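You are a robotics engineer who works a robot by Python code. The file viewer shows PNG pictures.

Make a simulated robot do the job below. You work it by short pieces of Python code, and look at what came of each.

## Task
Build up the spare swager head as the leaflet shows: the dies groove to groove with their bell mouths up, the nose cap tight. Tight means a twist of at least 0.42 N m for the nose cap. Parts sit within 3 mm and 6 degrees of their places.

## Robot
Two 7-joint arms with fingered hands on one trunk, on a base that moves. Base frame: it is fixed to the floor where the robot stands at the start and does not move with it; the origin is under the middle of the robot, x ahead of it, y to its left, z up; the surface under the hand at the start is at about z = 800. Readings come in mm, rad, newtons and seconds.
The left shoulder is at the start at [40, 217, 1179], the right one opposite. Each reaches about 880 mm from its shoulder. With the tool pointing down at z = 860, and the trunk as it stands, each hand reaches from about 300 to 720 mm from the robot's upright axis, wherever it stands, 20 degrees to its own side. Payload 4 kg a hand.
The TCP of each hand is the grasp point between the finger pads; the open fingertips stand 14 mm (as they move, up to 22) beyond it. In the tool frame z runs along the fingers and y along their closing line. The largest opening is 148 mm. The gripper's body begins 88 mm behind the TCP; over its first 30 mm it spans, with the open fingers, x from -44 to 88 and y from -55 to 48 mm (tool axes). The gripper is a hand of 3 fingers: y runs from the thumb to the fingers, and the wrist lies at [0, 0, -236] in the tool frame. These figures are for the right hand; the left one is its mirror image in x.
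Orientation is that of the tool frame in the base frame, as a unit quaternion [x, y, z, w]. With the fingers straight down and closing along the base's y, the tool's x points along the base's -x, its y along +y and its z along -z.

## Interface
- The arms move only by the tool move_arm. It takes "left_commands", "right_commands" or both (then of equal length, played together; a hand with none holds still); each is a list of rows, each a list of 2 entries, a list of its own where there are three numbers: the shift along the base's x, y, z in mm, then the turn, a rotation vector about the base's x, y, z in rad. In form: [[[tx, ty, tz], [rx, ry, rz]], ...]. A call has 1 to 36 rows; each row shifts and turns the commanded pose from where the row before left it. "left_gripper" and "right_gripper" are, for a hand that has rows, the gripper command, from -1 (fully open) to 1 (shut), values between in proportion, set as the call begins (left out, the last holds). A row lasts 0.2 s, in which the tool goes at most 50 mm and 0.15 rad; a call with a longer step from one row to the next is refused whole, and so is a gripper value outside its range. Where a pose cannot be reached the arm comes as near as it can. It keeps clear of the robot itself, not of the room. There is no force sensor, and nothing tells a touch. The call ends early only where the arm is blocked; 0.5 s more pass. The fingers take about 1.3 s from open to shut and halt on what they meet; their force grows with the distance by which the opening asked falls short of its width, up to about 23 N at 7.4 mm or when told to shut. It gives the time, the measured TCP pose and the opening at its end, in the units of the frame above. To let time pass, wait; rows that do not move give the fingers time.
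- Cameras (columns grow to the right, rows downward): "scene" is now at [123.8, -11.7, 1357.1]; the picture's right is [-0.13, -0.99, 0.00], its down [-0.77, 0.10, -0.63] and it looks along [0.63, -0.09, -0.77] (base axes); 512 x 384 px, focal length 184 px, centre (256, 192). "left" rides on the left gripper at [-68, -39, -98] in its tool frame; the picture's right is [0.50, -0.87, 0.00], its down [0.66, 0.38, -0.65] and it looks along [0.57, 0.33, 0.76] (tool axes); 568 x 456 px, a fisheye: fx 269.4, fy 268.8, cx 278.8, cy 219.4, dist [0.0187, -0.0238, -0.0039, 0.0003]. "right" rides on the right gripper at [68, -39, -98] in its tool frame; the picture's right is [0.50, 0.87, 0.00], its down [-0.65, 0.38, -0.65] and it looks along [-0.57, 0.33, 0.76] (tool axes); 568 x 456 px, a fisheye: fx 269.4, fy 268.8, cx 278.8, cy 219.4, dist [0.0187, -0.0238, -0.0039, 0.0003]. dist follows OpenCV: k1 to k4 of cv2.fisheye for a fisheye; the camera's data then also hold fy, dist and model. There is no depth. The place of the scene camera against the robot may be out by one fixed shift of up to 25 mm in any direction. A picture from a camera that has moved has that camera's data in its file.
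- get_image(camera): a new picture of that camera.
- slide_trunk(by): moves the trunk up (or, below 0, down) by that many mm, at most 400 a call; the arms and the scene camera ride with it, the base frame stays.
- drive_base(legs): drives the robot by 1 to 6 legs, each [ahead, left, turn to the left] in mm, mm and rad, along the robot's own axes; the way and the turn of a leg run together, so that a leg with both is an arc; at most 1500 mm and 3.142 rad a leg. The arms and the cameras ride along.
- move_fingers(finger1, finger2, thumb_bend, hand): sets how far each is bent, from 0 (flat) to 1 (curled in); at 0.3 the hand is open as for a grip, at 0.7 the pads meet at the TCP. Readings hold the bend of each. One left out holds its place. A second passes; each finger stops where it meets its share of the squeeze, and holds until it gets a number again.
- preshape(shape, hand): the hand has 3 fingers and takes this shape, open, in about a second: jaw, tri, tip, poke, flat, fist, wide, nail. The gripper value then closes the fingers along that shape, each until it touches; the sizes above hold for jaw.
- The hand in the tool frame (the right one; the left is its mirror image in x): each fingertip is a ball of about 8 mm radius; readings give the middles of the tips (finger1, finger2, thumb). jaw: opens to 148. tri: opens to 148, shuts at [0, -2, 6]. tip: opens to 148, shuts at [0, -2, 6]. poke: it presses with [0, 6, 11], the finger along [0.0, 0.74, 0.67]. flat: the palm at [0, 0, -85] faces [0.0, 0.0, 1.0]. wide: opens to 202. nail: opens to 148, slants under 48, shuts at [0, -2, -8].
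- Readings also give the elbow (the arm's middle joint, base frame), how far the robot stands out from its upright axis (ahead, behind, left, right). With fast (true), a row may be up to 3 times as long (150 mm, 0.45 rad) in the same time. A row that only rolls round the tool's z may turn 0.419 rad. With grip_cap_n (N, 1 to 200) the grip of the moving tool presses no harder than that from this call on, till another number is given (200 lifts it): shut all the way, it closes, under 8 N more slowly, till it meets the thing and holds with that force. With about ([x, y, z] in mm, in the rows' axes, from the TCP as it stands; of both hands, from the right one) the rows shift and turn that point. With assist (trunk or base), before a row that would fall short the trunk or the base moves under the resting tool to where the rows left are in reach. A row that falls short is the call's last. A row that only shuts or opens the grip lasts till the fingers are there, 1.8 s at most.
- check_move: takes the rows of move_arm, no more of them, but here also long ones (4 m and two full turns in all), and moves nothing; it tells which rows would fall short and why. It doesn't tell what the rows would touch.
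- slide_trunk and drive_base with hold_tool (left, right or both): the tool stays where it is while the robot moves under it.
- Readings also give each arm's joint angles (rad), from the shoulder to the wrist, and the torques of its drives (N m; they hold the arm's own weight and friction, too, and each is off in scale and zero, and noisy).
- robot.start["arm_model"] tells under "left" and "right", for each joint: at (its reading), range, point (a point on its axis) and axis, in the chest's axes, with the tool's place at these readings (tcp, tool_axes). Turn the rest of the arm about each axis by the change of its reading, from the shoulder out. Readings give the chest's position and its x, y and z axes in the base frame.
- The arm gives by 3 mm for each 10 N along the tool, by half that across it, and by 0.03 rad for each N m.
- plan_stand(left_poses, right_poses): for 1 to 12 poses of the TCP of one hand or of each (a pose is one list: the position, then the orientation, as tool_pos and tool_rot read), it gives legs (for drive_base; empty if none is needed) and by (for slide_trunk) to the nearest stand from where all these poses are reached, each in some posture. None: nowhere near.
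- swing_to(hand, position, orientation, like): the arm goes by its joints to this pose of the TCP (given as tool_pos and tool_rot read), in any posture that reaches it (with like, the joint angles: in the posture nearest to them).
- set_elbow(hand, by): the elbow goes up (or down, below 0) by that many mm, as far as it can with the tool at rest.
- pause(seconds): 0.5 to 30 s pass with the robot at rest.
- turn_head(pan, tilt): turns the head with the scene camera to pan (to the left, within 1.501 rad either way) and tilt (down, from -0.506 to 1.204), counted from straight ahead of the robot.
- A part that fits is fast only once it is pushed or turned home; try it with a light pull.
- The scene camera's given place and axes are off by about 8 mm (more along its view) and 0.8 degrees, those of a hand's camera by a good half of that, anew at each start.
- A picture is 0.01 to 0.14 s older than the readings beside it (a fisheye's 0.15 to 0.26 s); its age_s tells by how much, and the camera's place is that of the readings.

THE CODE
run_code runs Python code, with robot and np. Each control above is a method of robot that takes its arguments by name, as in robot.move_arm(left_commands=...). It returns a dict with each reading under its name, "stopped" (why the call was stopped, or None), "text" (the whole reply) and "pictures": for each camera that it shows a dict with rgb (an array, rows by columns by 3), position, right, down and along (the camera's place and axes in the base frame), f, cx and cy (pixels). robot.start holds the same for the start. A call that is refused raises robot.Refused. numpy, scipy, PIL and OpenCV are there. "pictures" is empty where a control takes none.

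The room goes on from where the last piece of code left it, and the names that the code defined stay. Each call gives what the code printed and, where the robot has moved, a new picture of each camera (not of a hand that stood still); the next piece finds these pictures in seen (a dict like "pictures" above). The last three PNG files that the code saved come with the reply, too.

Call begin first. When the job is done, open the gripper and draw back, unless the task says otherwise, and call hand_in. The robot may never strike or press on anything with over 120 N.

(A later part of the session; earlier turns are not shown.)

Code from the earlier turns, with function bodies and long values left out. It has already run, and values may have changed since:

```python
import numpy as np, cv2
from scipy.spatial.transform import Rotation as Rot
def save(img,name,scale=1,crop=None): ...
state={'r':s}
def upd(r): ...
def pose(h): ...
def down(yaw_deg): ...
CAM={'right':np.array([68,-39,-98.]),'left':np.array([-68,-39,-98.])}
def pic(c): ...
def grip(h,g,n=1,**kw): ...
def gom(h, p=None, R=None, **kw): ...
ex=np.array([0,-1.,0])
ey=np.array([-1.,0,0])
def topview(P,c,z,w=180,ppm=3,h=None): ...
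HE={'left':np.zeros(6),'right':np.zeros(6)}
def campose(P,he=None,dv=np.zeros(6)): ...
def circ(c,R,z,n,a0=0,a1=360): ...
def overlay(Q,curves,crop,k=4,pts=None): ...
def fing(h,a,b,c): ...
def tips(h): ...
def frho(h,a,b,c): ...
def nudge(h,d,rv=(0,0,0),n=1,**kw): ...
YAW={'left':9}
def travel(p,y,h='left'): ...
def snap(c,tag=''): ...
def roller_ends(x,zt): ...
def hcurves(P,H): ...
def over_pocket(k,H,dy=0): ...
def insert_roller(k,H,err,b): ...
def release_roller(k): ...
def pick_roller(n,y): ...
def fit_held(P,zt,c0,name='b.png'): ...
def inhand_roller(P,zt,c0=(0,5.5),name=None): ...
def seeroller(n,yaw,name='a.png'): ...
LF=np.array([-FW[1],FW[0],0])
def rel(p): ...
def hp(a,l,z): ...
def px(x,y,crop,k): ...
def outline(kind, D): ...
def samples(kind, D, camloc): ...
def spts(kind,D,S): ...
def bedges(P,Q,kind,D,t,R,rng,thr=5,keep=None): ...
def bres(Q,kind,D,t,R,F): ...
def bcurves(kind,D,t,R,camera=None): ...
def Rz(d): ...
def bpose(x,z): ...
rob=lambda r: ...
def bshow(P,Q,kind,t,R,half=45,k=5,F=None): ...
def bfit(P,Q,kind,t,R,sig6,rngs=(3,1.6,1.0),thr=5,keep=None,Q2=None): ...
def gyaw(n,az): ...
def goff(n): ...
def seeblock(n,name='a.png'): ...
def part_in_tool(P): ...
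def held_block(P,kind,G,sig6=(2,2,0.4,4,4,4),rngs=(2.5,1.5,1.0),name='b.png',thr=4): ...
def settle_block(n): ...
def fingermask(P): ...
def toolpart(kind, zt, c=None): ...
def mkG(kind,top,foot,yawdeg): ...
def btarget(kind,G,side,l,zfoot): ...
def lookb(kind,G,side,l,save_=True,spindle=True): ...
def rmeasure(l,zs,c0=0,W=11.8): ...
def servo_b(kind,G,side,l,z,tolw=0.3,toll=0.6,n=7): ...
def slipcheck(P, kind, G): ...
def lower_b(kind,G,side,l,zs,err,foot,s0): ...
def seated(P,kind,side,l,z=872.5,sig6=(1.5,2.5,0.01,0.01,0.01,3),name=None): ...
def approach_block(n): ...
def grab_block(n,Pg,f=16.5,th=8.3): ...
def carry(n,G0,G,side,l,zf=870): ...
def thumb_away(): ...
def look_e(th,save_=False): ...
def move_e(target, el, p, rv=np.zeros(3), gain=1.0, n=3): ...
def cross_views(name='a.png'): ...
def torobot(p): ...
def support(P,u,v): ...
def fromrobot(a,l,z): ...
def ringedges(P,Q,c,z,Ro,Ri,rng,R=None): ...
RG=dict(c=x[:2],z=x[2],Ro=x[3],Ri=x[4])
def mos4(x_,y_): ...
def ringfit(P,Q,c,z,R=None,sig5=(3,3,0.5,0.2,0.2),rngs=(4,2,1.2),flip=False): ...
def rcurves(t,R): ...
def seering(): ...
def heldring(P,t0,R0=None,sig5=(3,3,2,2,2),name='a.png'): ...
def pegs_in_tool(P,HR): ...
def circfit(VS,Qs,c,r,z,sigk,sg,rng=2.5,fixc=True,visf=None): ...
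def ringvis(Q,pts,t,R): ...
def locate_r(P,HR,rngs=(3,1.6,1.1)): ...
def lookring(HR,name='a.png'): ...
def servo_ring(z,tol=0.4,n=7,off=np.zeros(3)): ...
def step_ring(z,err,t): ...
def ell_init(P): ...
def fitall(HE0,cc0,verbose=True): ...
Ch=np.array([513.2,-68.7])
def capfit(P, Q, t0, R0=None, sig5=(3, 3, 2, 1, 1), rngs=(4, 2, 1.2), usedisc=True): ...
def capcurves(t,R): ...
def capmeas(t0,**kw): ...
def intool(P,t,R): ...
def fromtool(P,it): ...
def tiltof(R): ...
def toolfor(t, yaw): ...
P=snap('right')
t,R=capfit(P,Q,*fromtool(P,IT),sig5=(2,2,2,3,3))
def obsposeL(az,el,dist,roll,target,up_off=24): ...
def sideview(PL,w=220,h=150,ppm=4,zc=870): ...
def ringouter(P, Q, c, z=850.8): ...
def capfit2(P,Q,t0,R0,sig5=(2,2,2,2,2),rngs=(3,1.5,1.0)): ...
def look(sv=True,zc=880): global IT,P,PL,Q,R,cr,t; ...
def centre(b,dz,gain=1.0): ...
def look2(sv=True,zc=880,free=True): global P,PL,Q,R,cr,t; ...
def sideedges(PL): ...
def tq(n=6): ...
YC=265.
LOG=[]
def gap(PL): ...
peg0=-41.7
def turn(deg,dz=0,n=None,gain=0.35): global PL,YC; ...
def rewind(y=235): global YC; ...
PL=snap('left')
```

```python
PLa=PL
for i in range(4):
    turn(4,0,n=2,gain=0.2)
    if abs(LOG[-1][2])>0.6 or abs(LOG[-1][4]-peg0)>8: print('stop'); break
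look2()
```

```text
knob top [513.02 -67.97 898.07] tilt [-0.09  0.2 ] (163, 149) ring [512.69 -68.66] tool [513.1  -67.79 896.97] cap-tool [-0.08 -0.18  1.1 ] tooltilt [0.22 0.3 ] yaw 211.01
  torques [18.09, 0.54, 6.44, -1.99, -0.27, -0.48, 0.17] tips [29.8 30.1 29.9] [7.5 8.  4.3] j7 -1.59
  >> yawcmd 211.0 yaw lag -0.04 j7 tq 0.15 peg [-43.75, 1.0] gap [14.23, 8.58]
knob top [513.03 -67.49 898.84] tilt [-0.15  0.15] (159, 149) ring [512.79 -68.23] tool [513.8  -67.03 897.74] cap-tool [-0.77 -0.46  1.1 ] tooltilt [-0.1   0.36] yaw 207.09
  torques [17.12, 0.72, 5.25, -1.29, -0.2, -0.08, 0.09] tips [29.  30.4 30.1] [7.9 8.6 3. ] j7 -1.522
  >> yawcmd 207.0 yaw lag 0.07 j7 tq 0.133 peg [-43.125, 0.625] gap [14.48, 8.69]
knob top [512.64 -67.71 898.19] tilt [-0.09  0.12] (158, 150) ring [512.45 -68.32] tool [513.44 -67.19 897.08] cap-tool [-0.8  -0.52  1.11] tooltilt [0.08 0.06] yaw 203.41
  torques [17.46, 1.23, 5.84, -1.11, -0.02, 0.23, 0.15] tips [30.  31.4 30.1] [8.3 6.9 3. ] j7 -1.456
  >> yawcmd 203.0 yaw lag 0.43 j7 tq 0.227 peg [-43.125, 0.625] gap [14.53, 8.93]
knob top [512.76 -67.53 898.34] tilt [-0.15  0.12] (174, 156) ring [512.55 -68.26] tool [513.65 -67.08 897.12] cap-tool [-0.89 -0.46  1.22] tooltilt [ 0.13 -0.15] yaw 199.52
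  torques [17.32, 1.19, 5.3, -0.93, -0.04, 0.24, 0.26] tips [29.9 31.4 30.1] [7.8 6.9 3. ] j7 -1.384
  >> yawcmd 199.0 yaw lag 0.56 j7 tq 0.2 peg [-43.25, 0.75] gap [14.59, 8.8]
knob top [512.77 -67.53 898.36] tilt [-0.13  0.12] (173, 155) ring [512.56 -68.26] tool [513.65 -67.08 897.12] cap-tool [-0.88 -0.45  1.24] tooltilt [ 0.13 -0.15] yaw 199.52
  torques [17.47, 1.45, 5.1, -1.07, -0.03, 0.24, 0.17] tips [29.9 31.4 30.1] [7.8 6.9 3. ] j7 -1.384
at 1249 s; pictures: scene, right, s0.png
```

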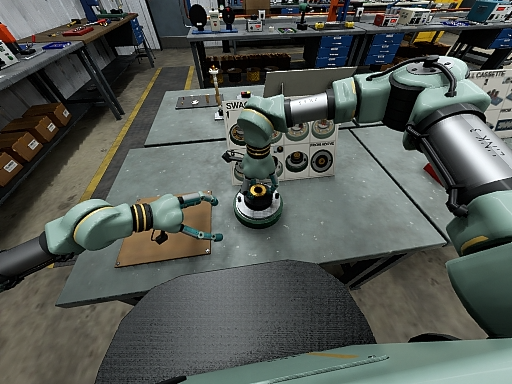

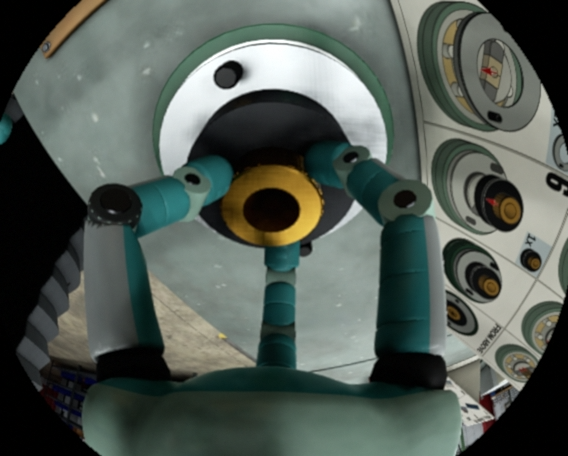

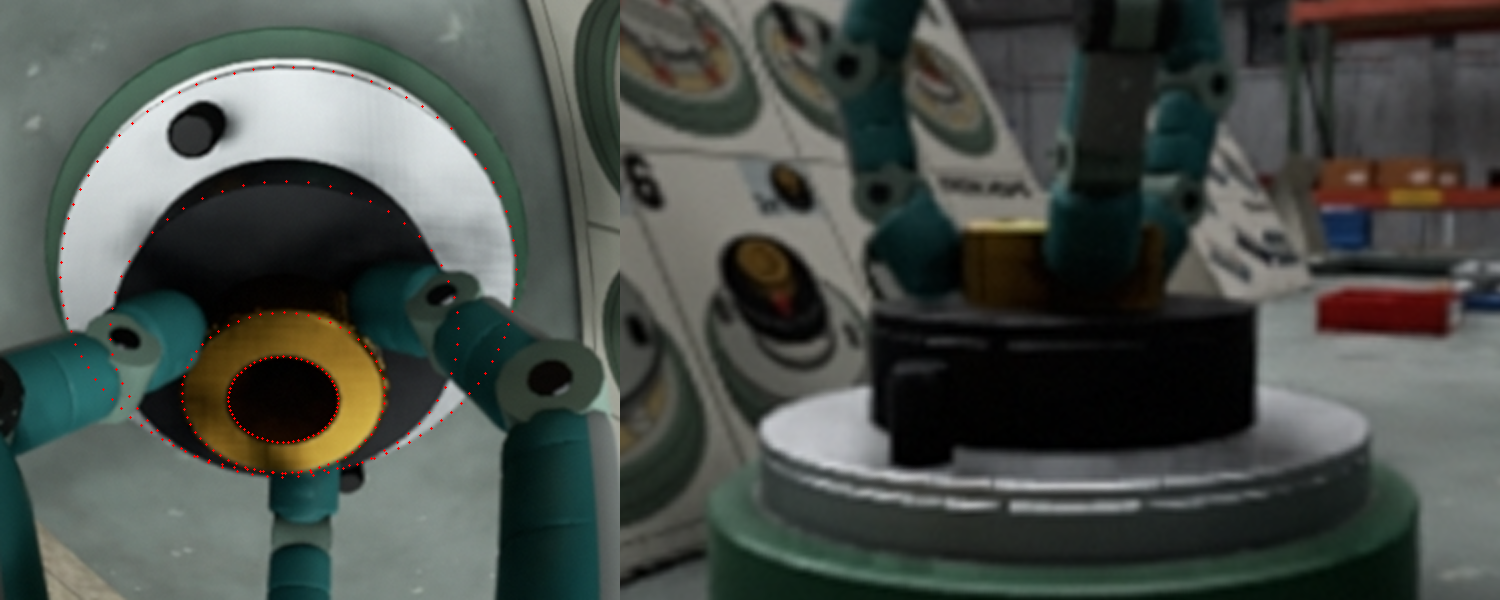

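```python
print(tips('right'))
ims=[]
for i in range(6):
    turn(5,0,n=2,gain=0.0); print(np.round(np.degrees(np.arctan2(tips('right')[:,1],tips('right')[:,0])),1))
    ims.append(P['rgb'][120:300,170:390])
    if abs(LOG[-1][2])>0.65 or abs(LOG[-1][4]-peg0)>8: print('stop'); break
save(np.hstack(ims),'c0.png',1.4)
look2()
```

```text
[[ 28.2  10.    7.8]
 [-23.9  20.3   6.9]
 [  0.  -30.1   3. ]]
knob top [513.37 -67.43 897.57] tilt [-0.19  0.1 ] (158, 139) ring [512.95 -68.41] tool [513.84 -66.81 896.  ] cap-tool [-0.47 -0.63  1.57] tooltilt [ 0.02 -0.28] yaw 194.57
  torques [17.26, 1.98, 5.25, -1.48, -0.18, 0.42, 0.19] tips [30.5 32.2 29.7] [8.  7.6 3.2] j7 -1.299
  >> yawcmd 194.0 yaw lag 0.48 j7 tq 0.147 peg [-43.25, 0.75] gap [14.59, 8.68]
[ 15.8 143.6 -91. ]
knob top [513.46 -67.46 897.99] tilt [-0.09  0.27] (162, 139) ring [513.   -68.18] tool [513.57 -66.89 896.19] cap-tool [-0.11 -0.57  1.79] tooltilt [-0.01 -0.02] yaw 189.19
  torques [17.44, 0.91, 4.97, -1.5, 0.0, 0.42, 0.26] tips [29.6 30.9 29.7] [7.8 7.7 3.2] j7 -1.21
  >> yawcmd 189.0 yaw lag 0.18 j7 tq 0.19 peg [-43.25, 0.75] gap [14.53, 8.82]
[ 18.1 141.6 -91. ]
knob top [513.37 -68.27 897.63] tilt [-0.2  0.3] (148, 131) ring [512.73 -69.29] tool [513.29 -67.59 895.84] cap-tool [ 0.07 -0.67  1.79] tooltilt [-0.05  0.04] yaw 184.22
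  torques [18.71, 1.28, 6.45, -2.13, -0.42, -0.06, 0.17] tips [29.6 29.8 29.7] [7.8 8.6 3.2] j7 -1.127
  >> yawcmd 184.0 yaw lag 0.24 j7 tq 0.233 peg [-43.375, 0.875] gap [14.43, 8.61]
[ 18.1 142.1 -91. ]
knob top [513.4  -67.71 897.67] tilt [-0.15  0.31] (147, 133) ring [512.87 -68.66] tool [513.31 -67.03 895.87] cap-tool [ 0.09 -0.68  1.79] tooltilt [0.11 0.01] yaw 179.62
  torques [18.24, 1.66, 5.97, -1.69, -0.51, 0.03, 0.35] tips [29.6 30.5 29.7] [7.8 8.3 3.2] j7 -1.051
  >> yawcmd 179.0 yaw lag 0.54 j7 tq 0.273 peg [-43.25, 0.75] gap [14.43, 8.62]
[ 18.1 138.7 -91. ]
knob top [513.36 -66.5  898.59] tilt [0.01 0.34] (133, 122) ring [512.91 -67.07] tool [514.29 -66.57 896.76] cap-tool [-0.93  0.07  1.83] tooltilt [ 0.3  -0.01] yaw 174.13
  torques [15.78, 0.26, 4.5, 0.3, 0.48, 0.41, 0.09] tips [28.2 31.1 29.7] [7.8 7.7 9.4] j7 -0.96
  >> yawcmd 174.0 yaw lag -0.19 j7 tq 0.09 peg [-43.25, 0.5] gap [14.83, 9.36]
[ 21.6 139.7 -90.4]
knob top [513.28 -68.52 898.32] tilt [-0.05  0.32] (139, 119) ring [512.9  -69.18] tool [514.54 -69.07 896.6 ] cap-tool [-1.26  0.54  1.72] tooltilt [ 0.06 -0.05] yaw 169.18
  torques [17.2, -0.27, 6.46, 0.42, 0.77, 0.37, 0.22] tips [28.1 30.1 30.1] [8.2 8.2 4.1] j7 -0.874
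  >> yawcmd 169.0 yaw lag 0.22 j7 tq 0.157 peg [-43.5, 0.75] gap [14.8, 9.32]
[ 19.1 135.9 -90.4]
knob top [513.36 -68.67 898.36] tilt [0.12 0.41] (157, 133) ring [512.91 -69.19] tool [514.54 -69.07 896.6 ] cap-tool [-1.18  0.4   1.75] tooltilt [ 0.06 -0.05] yaw 169.18
  torques [16.9, -0.25, 5.97, 0.22, 0.74, 0.42, 0.14] tips [28.1 30.1 30.1] [8.2 8.2 4.1] j7 -0.874
at 1271 s; pictures: scene, right, c0.png, s0.png
```

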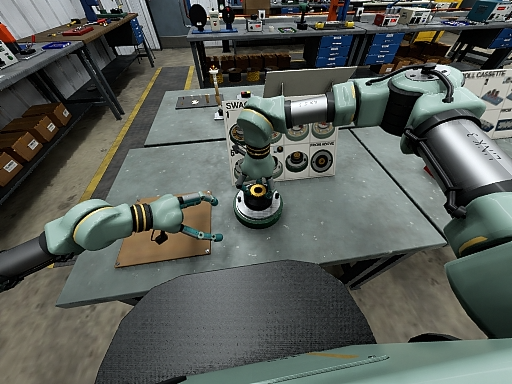

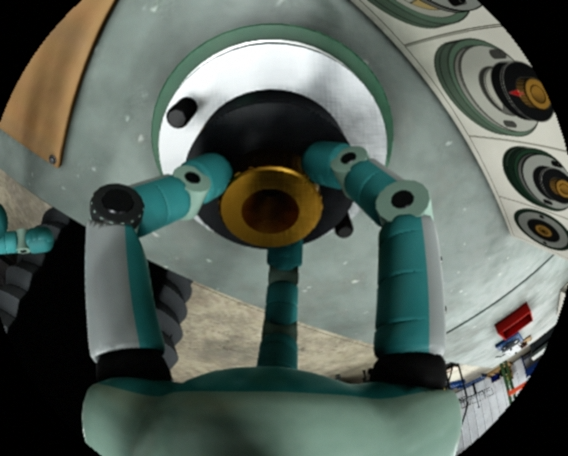

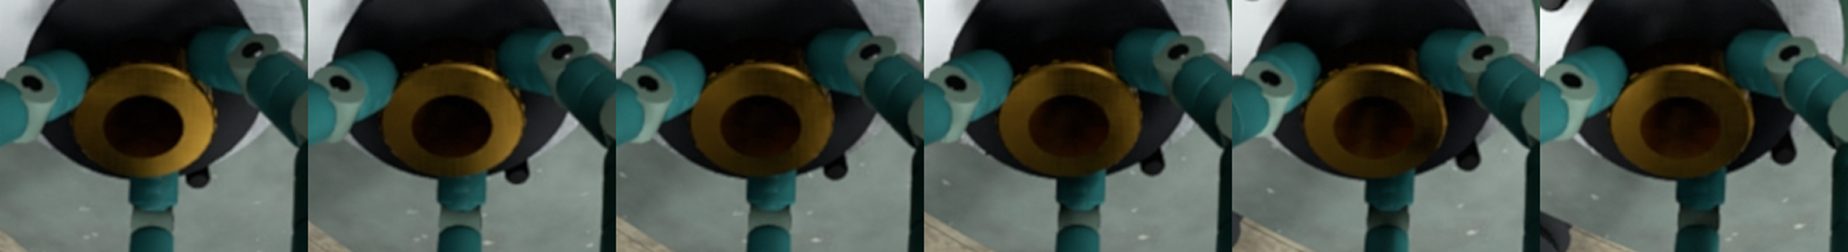

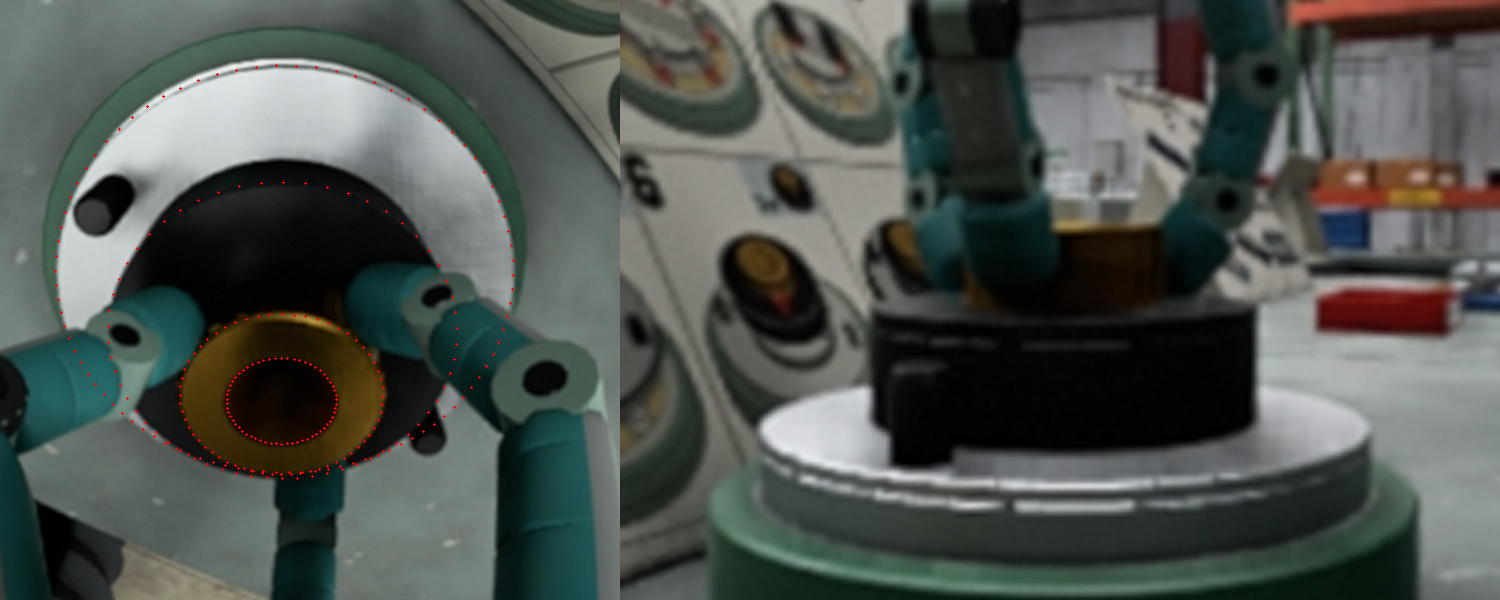

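```python
def place_hand(y,dz=2.0,rho=42):
    global YC
    frho('right',rho,rho,rho)
    p=pose('right')[0]
    YAW['right']=YC
    gom('right',[Ch[0],Ch[1],p[2]+4],down(YC),quiet=True)
    travel([Ch[0],Ch[1],p[2]+4],y,'right'); YC=float(y)
    look2(False)
    d=t-P['bp'][0]; nudge('right',[d[0],d[1],d[2]-dz]); look2(False)
    d=t-P['bp'][0]
    if np.abs(d[:2]).max()>0.9 or abs(d[2]-dz)>0.8: nudge('right',0.7*np.array([d[0],d[1],d[2]-dz])); look2(False)
place_hand(215,3.5)
q0=tq(8); print('free',np.round(q0,3))
r=grip('right',1.0,n=1,grip_cap_n=200); print(r['right_shape'],r['right_bend'],r['right_gripper_width'])
look2(False); print(tips('right'))
ims=[]
for i in range(5):
    turn(5,0,n=2,gain=0.0); print(np.round(np.degrees(np.arctan2(tips('right')[:,1],tips('right')[:,0])),1))
    ims.append(P['rgb'][120:300,170:390])
    if abs(LOG[-1][2])>0.65 or abs(LOG[-1][4]-peg0)>8: print('stop'); break
save(np.hstack(ims),'c0.png',1.4)
look2()
```

```text
knob top [513.52 -69.13 897.92] tilt [-0.21  0.04] (187, 167) ring [513.28 -69.48] tool [513.17 -70.18 901.87] cap-tool [ 0.35  1.05 -3.95] tooltilt [0.17 0.09] yaw 215.17
  torques [18.32, 0.38, 6.77, -1.28, 0.01, 0.01, 0.02] tips [42.7 43.  42.8] [5.7 5.7 6.3] j7 -1.656
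knob top [513.66 -67.79 898.16] tilt [-0.14  0.07] (180, 163) ring [513.41 -68.34] tool [513.26 -67.88 895.35] cap-tool [0.4 0.1 2.8] tooltilt [0.21 0.12] yaw 215.13
  torques [17.75, 0.28, 6.12, -0.95, -0.02, -0.1, -0.01] tips [42.7 43.  42.8] [5.7 5.7 6.3] j7 -1.648
free [18.32  0.2   6.67 -0.89  0.03 -0.01 -0.06]
jaw [0.59, 0.59, 0.58] 44.7
knob top [512.87 -67.72 898.23] tilt [-0.13  0.09] (168, 152) ring [512.67 -68.37] tool [512.38 -67.82 894.91] cap-tool [0.49 0.1  3.32] tooltilt [0.2  0.12] yaw 215.24
  torques [19.45, 0.51, 7.28, -0.48, 0.01, -0.05, -0.07] tips [30.3 28.7 29.4] [5.7 5.2 5.4] j7 -1.648
[[ 26.4  14.8   5.7]
 [-25.3  13.6   5.2]
 [  0.1 -29.4   5.4]]
knob top [513.28 -68.38 898.04] tilt [-0.06  0.19] (161, 147) ring [512.94 -69.04] tool [512.11 -68.85 894.49] cap-tool [1.17 0.48 3.55] tooltilt [0.3  0.22] yaw 210.66
  torques [18.46, 0.21, 6.99, -1.19, 0.01, -0.08, 0.28] tips [29.9 27.9 29.4] [5.4 5.1 5.4] j7 -1.573
  >> yawcmd 210.0 yaw lag 0.74 j7 tq 0.333 peg [-43.25, 0.75] gap [14.33, 8.62]
[ 29.  149.  -89.8]
knob top [513.1  -68.18 897.67] tilt [-0.2   0.16] (161, 151) ring [512.71 -69.1 ] tool [512.52 -68.33 894.12] cap-tool [0.57 0.15 3.55] tooltilt [0.32 0.26] yaw 205.92
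  torques [18.69, -0.15, 6.4, -1.69, -0.07, -0.24, 0.49] tips [29.7 27.8 29.4] [5.6 4.7 5.4] j7 -1.496
  >> yawcmd 205.0 yaw lag 1.02 j7 tq 0.507 peg [-44.0, 0.75] gap [14.2, 8.56]
[ 30.4 147.5 -89.8]
knob top [512.75 -67.64 898.16] tilt [-0.29  0.15] (162, 146) ring [512.44 -68.51] tool [512.21 -67.75 894.6 ] cap-tool [0.54 0.11 3.56] tooltilt [0.13 0.03] yaw 201.16
  torques [18.18, 0.84, 6.52, -2.12, -0.31, -0.11, 0.68] tips [30.2 28.1 29.4] [4.2 4.8 5.4] j7 -1.41
  >> yawcmd 200.0 yaw lag 1.2 j7 tq 0.63 peg [-43.75, 1.0] gap [14.29, 8.64]
[ 29.7 150.1 -89.8]
knob top [512.9  -67.49 898.38] tilt [-0.2   0.26] (161, 137) ring [512.55 -68.2 ] tool [512.38 -67.5  894.85] cap-tool [0.53 0.02 3.53] tooltilt [0.25 0.15] yaw 196.63
  torques [18.83, 1.07, 6.81, -2.09, -0.28, -0.14, 0.75] tips [29.8 28.7 29.4] [4.6 4.9 5.4] j7 -1.333
  >> yawcmd 195.0 yaw lag 1.68 j7 tq 0.763 peg [-44.0, 1.0] gap [14.4, 8.64]
[ 31.3 150.1 -89.8]
stop
knob top [512.92 -67.5  898.42] tilt [-0.2   0.23] (160, 138) ring [512.55 -68.29] tool [512.44 -67.39 894.79] cap-tool [ 0.48 -0.12  3.63] tooltilt [0.16 0.14] yaw 196.64
  torques [18.63, 0.77, 6.27, -2.71, -0.35, -0.05, 0.76] tips [29.8 28.7 29.4] [4.6 4.9 5.4] j7 -1.333
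at 1298 s; pictures: scene, right, c0.png, s0.png
```

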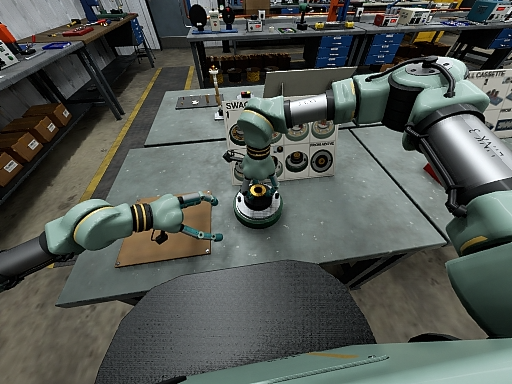

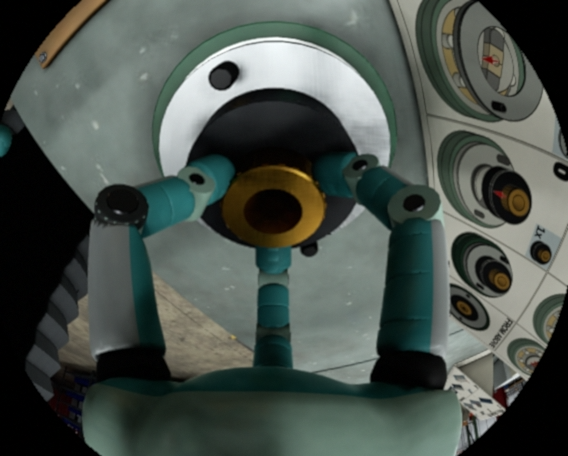

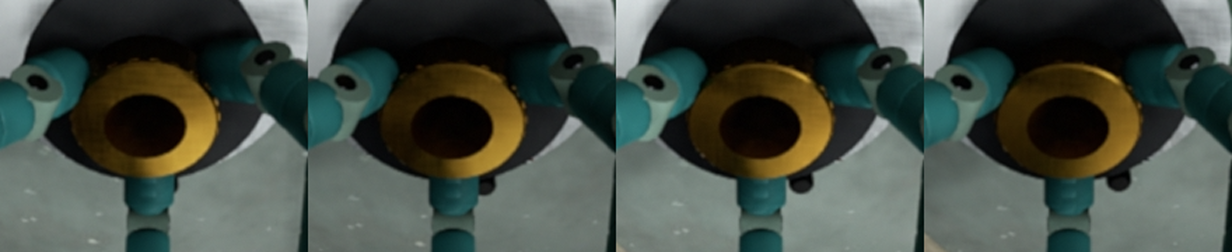

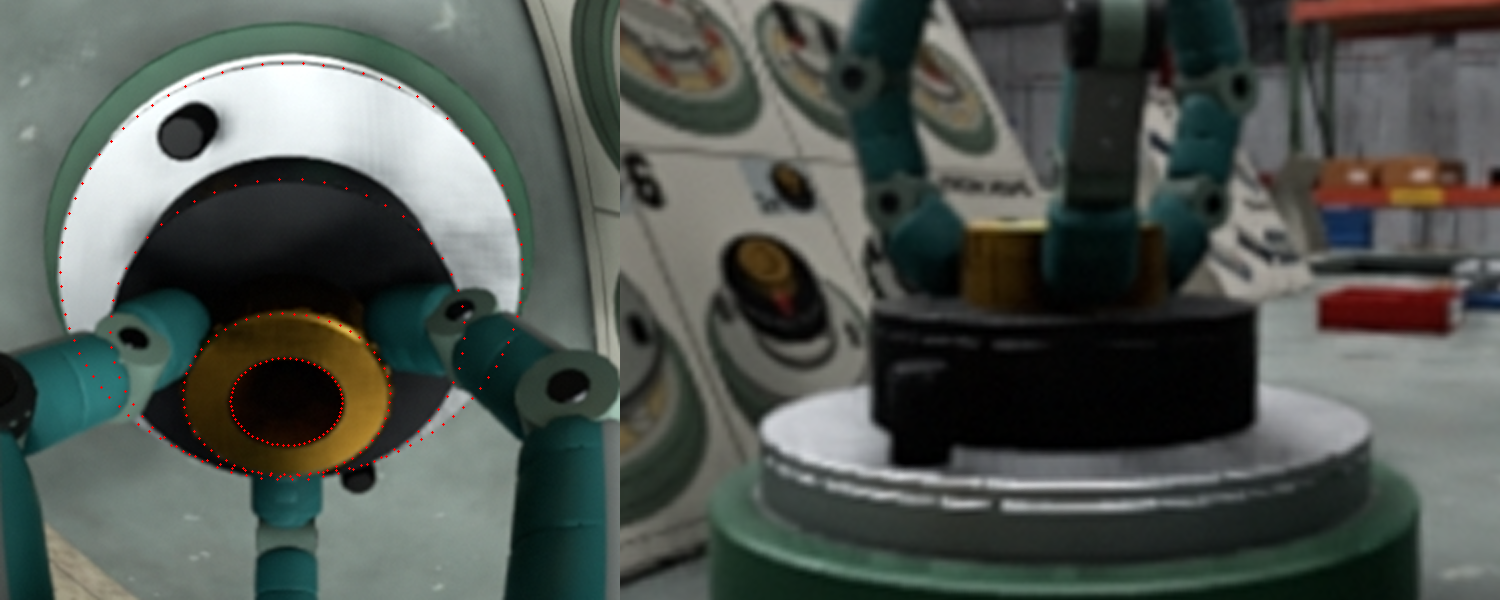

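```python
q=tq(6); print('held torque',np.round(q,3))
grip('right',-0.2,n=1); print(tips('right'))
p=pose('right')[0]
gom('right',[p[0],p[1],960],down(196),step=15)
YAW['right']=196
grip('right',-1,n=1)
print('free torque',np.round(tq(4),3))
P=snap('right'); Q=campose(P); t,R=capfit2(P,Q,[*Ch,898],Rot.identity(),sig5=(2,2,2,1,1)); print('cap',t,np.degrees(tiltof(R)),capfit.q)
tr,Rr=ringfit(P,Q,Ch,850.8,sig5=(3,3,1,0.5,0.5)); print('ring',tr,np.degrees(Rr.as_rotvec()),ringfit.q, ringouter(P,Q,Ch))
PL=snap('left')
save(np.hstack([overlay(Q,capcurves(t,R)+[circ(Ch,RG['Ro'],850.8,90)[0]],(130,0,440,300),2),sideview(PL)]),'s0.png')
```

```text
held torque [18.87  0.98  6.57 -2.52 -0.32 -0.06  0.76]
[[ 46.1  26.5   6.2]
 [-45.5  25.3   6.3]
 [  0.6 -52.5   5.8]]
right t 1304.1 pos [513.7 -69.6 957.9] cmd-err [-0.1 -1.8 -2.1] rot-err deg [-0.16  0.32 -0.26] w 88.4 stopped None
free torque [18.17  0.09  6.54 -1.47  0.08 -0.02 -0.03]
cap [512.77 -68.09 897.54] [ 0.03  0.04 -0.  ] (207, 203)
ring [513.8  -67.26 850.76] [-0.83  0.65  0.  ] (96, 58) [513.14 -68.03]
at 1308 s; pictures: scene, right, s0.png
```

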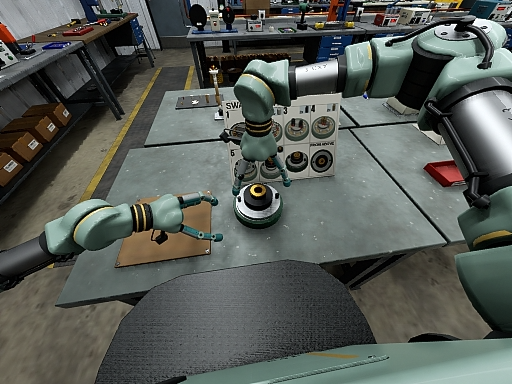

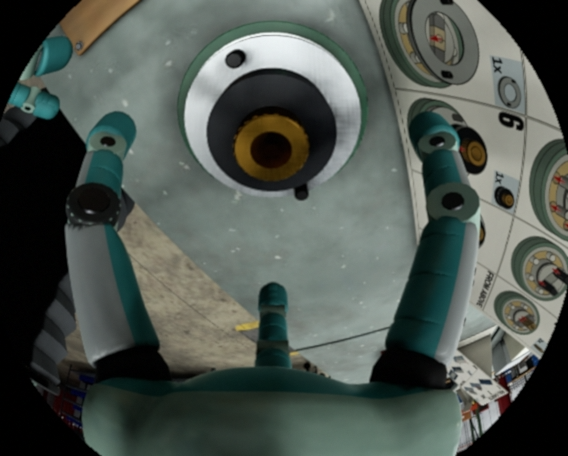

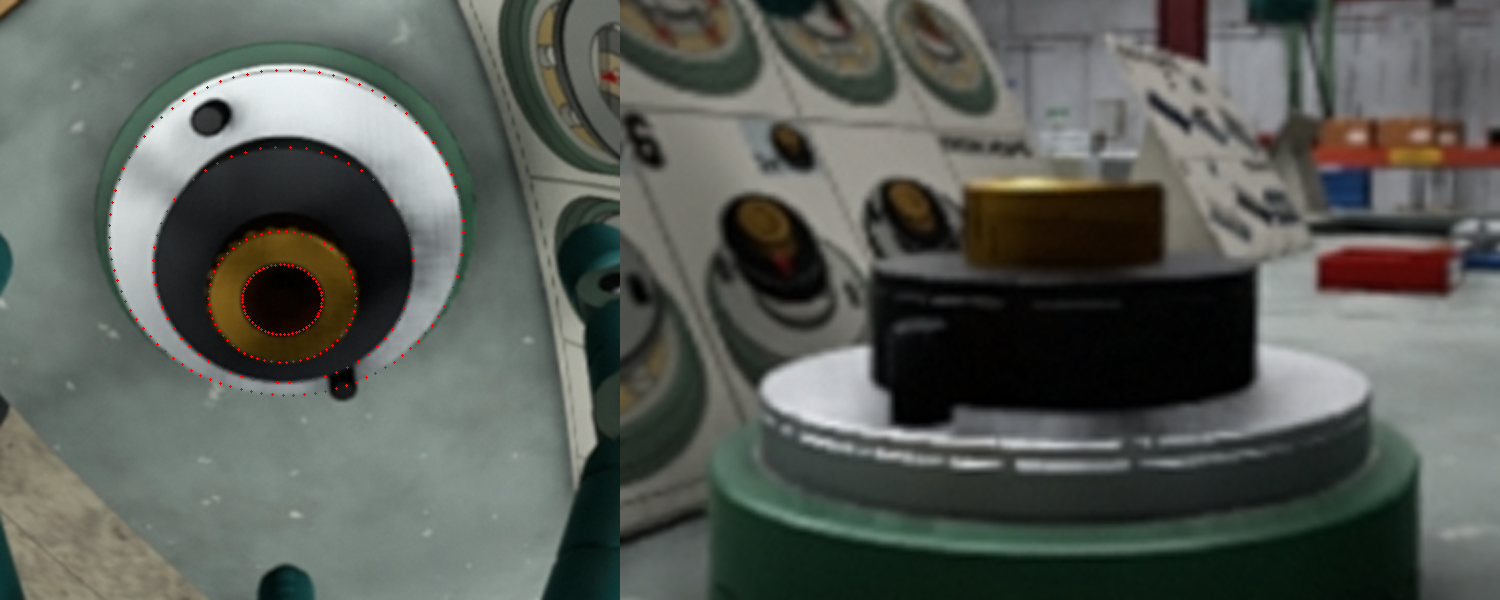

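```python
gom('left',[538,319,1020],down(150),step=30,rstep=0.1); fing('left',0.3,0.3,0.3)
y=120; Rt=down(y); off=Rt.apply(CAM['right']+HE['right'][:3])
travel([Ch[0],Ch[1],975],y,'right')
gom('right',[Ch[0]-off[0],Ch[1]-off[1],945],Rt,step=20)
P=snap('right'); Q=campose(P); print(Q['position'])
a=topview(Q,Ch,873.5,w=200,ppm=4); b_=topview(Q,Ch,873.5,w=40,ppm=20)
b_=np.clip(255*(b_/255.)**0.5,0,255).astype(np.uint8)
save(np.hstack([a,b_]),'s0.png')
g=topview(Q,Ch,870,w=200,ppm=4).astype(float).mean(2)
yy,xx=np.mgrid[:800,:800]; X=((xx-400)/4)[...,None]*np.asarray(ex)[:2]+((yy-400)/4)[...,None]*np.asarray(ey)[:2]
rr=np.linalg.norm(X,axis=2); az=np.degrees(np.arctan2(X[...,1],X[...,0]))
for a0 in (72,-108):
    m=(rr>56)&(rr<66)&(abs(az-a0)<14)&(g<0.5*np.median(g[(rr>56)&(rr<66)])); print('peg az',round(az[m].mean(),1),m.sum())
print('slot az',np.degrees(np.arctan2(LF[1],LF[0])))
```

```text
left t 1311.4 pos [ 539.8  319.2 1020.8] cmd-err [1.8 0.2 0.8] rot-err deg [-0.14 -0.08 -0.27] w 129.7 stopped None
right t 1317.3 pos [444.3 -29.1 944.2] cmd-err [-0.13 -2.5  -0.8 ] rot-err deg [ 0.02  0.26 -0.  ] w 148.0 stopped None
[ 513.66  -70.3  1045.28]
peg az 69.3 1689
peg az -107.5 2266
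slot az 71.92222390717981
at 1318 s; pictures: scene, right, left, s0.png
```

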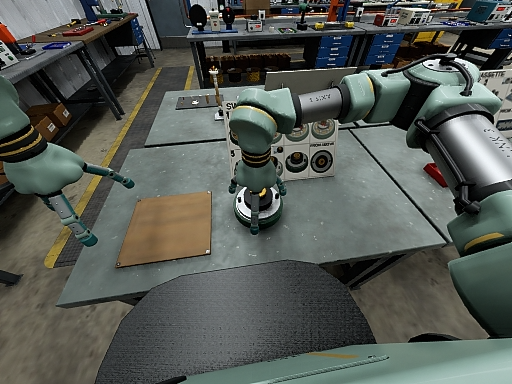

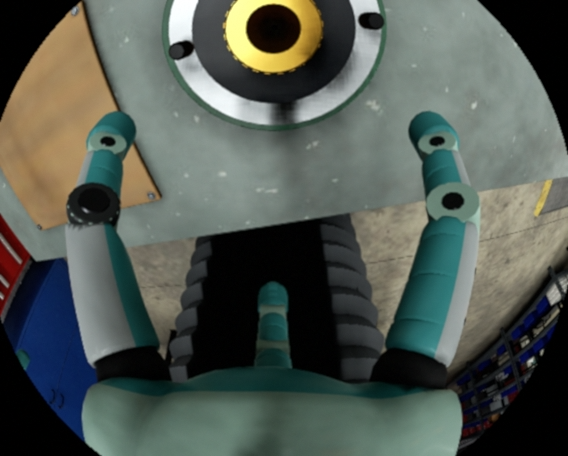

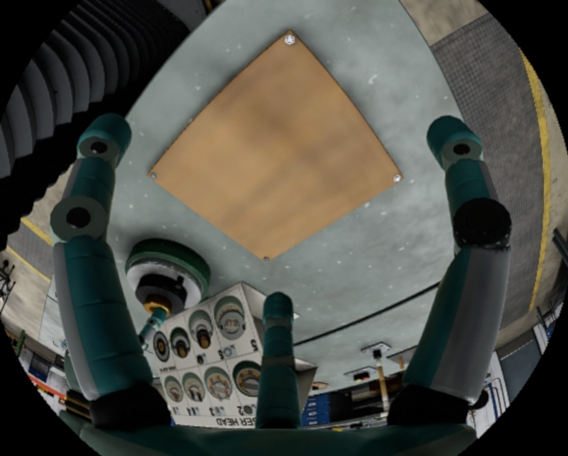

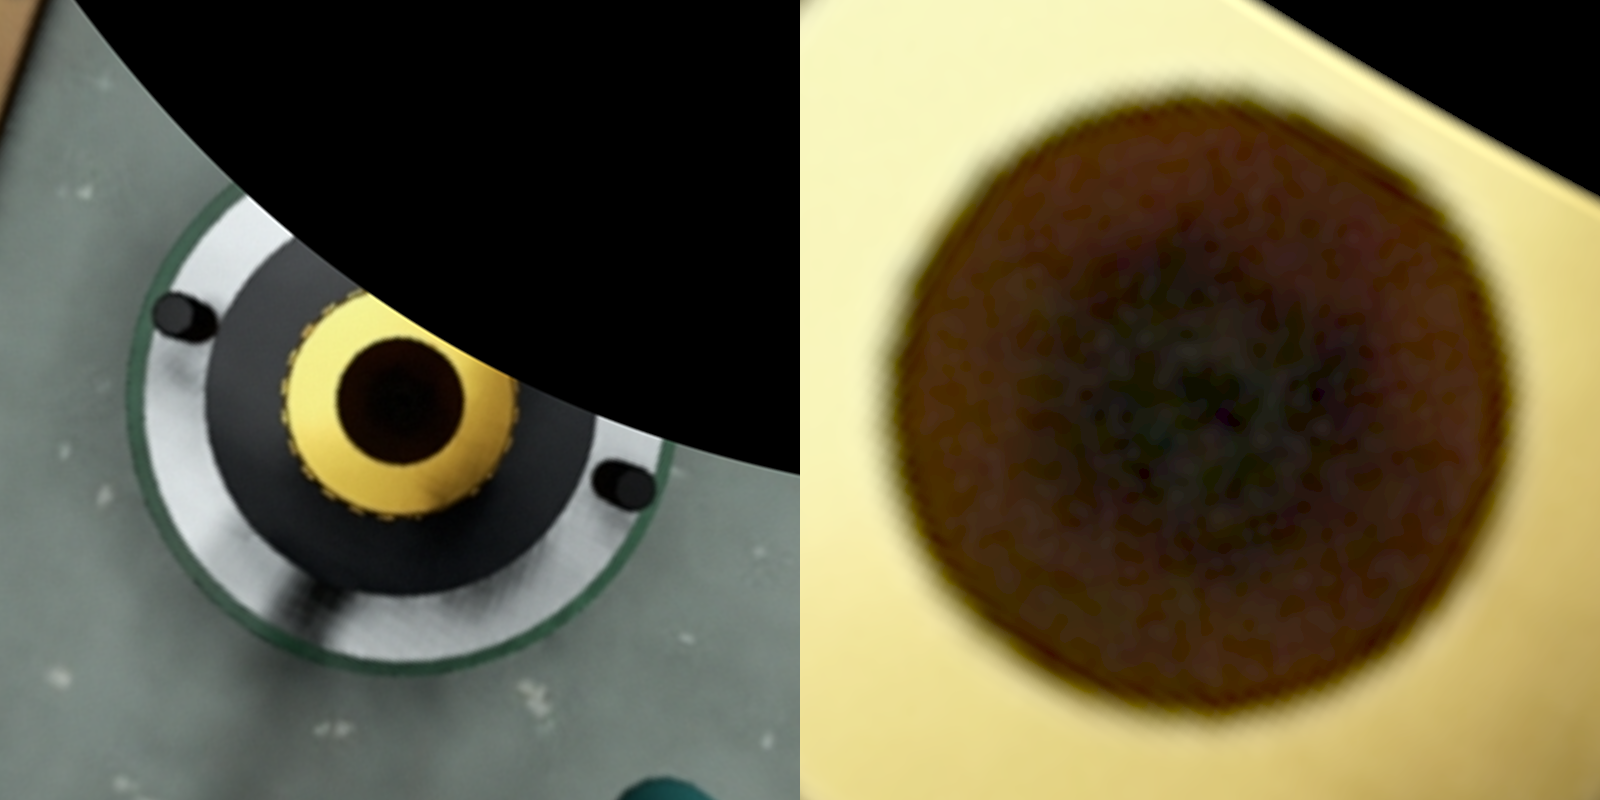

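```python
p=pose('right')[0]
gom('right',[p[0],p[1],1030],down(120),step=25)
YAW['right']=120
travel([360,-280,1040],0,'right')
upd(robot.pause(seconds=2))
S=pic('scene'); save(S['rgb'],'s0.png',4,(100,80,400,290))
print(state['r']['left_tool_pos'],state['r']['right_tool_pos'],state['r']['left_gripper_width'],state['r']['right_gripper_width'])
```

```text
right t 1319.1 pos [ 444.2  -26.  1028.2] cmd-err [ 0.2  2.9 -1.8] rot-err deg [ 0.07  0.36 -0.  ] w 148.0 stopped None
[539.4, 318.6, 1021.0] [359.7, -281.3, 1042.4] 127.1 148.0
at 1326 s; pictures: scene, right, s0.png
```

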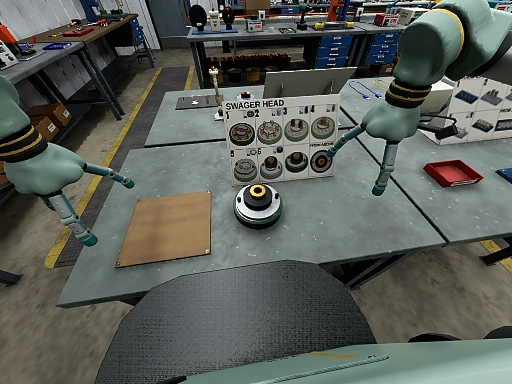

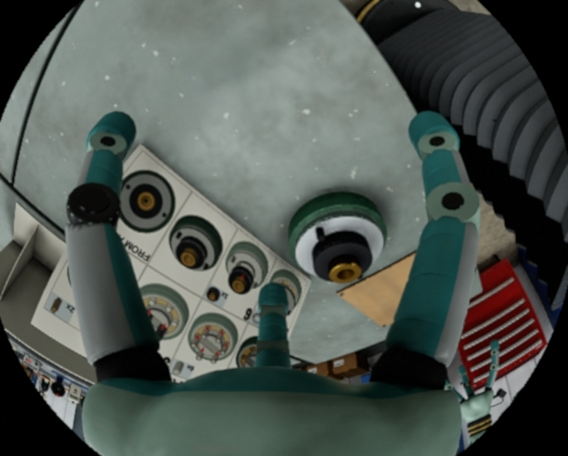

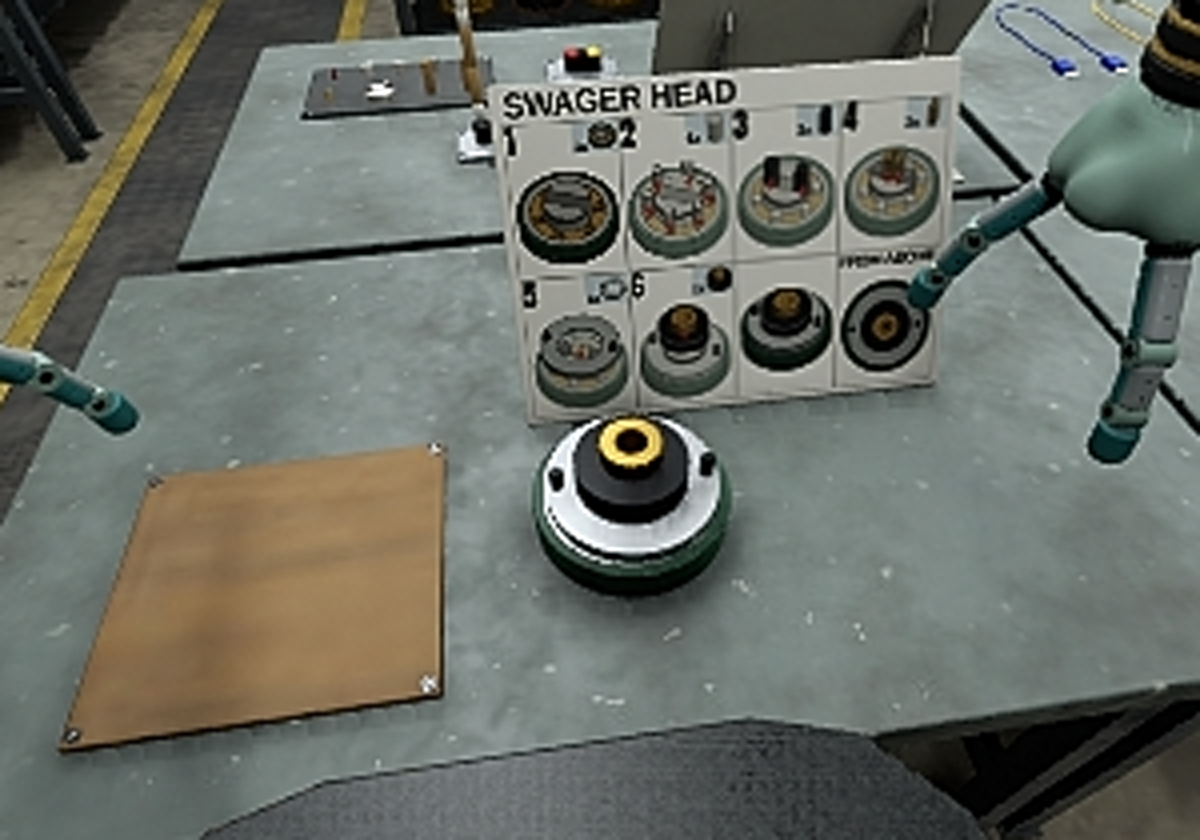

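Request:
hand_in()

```text
Handed in.
```

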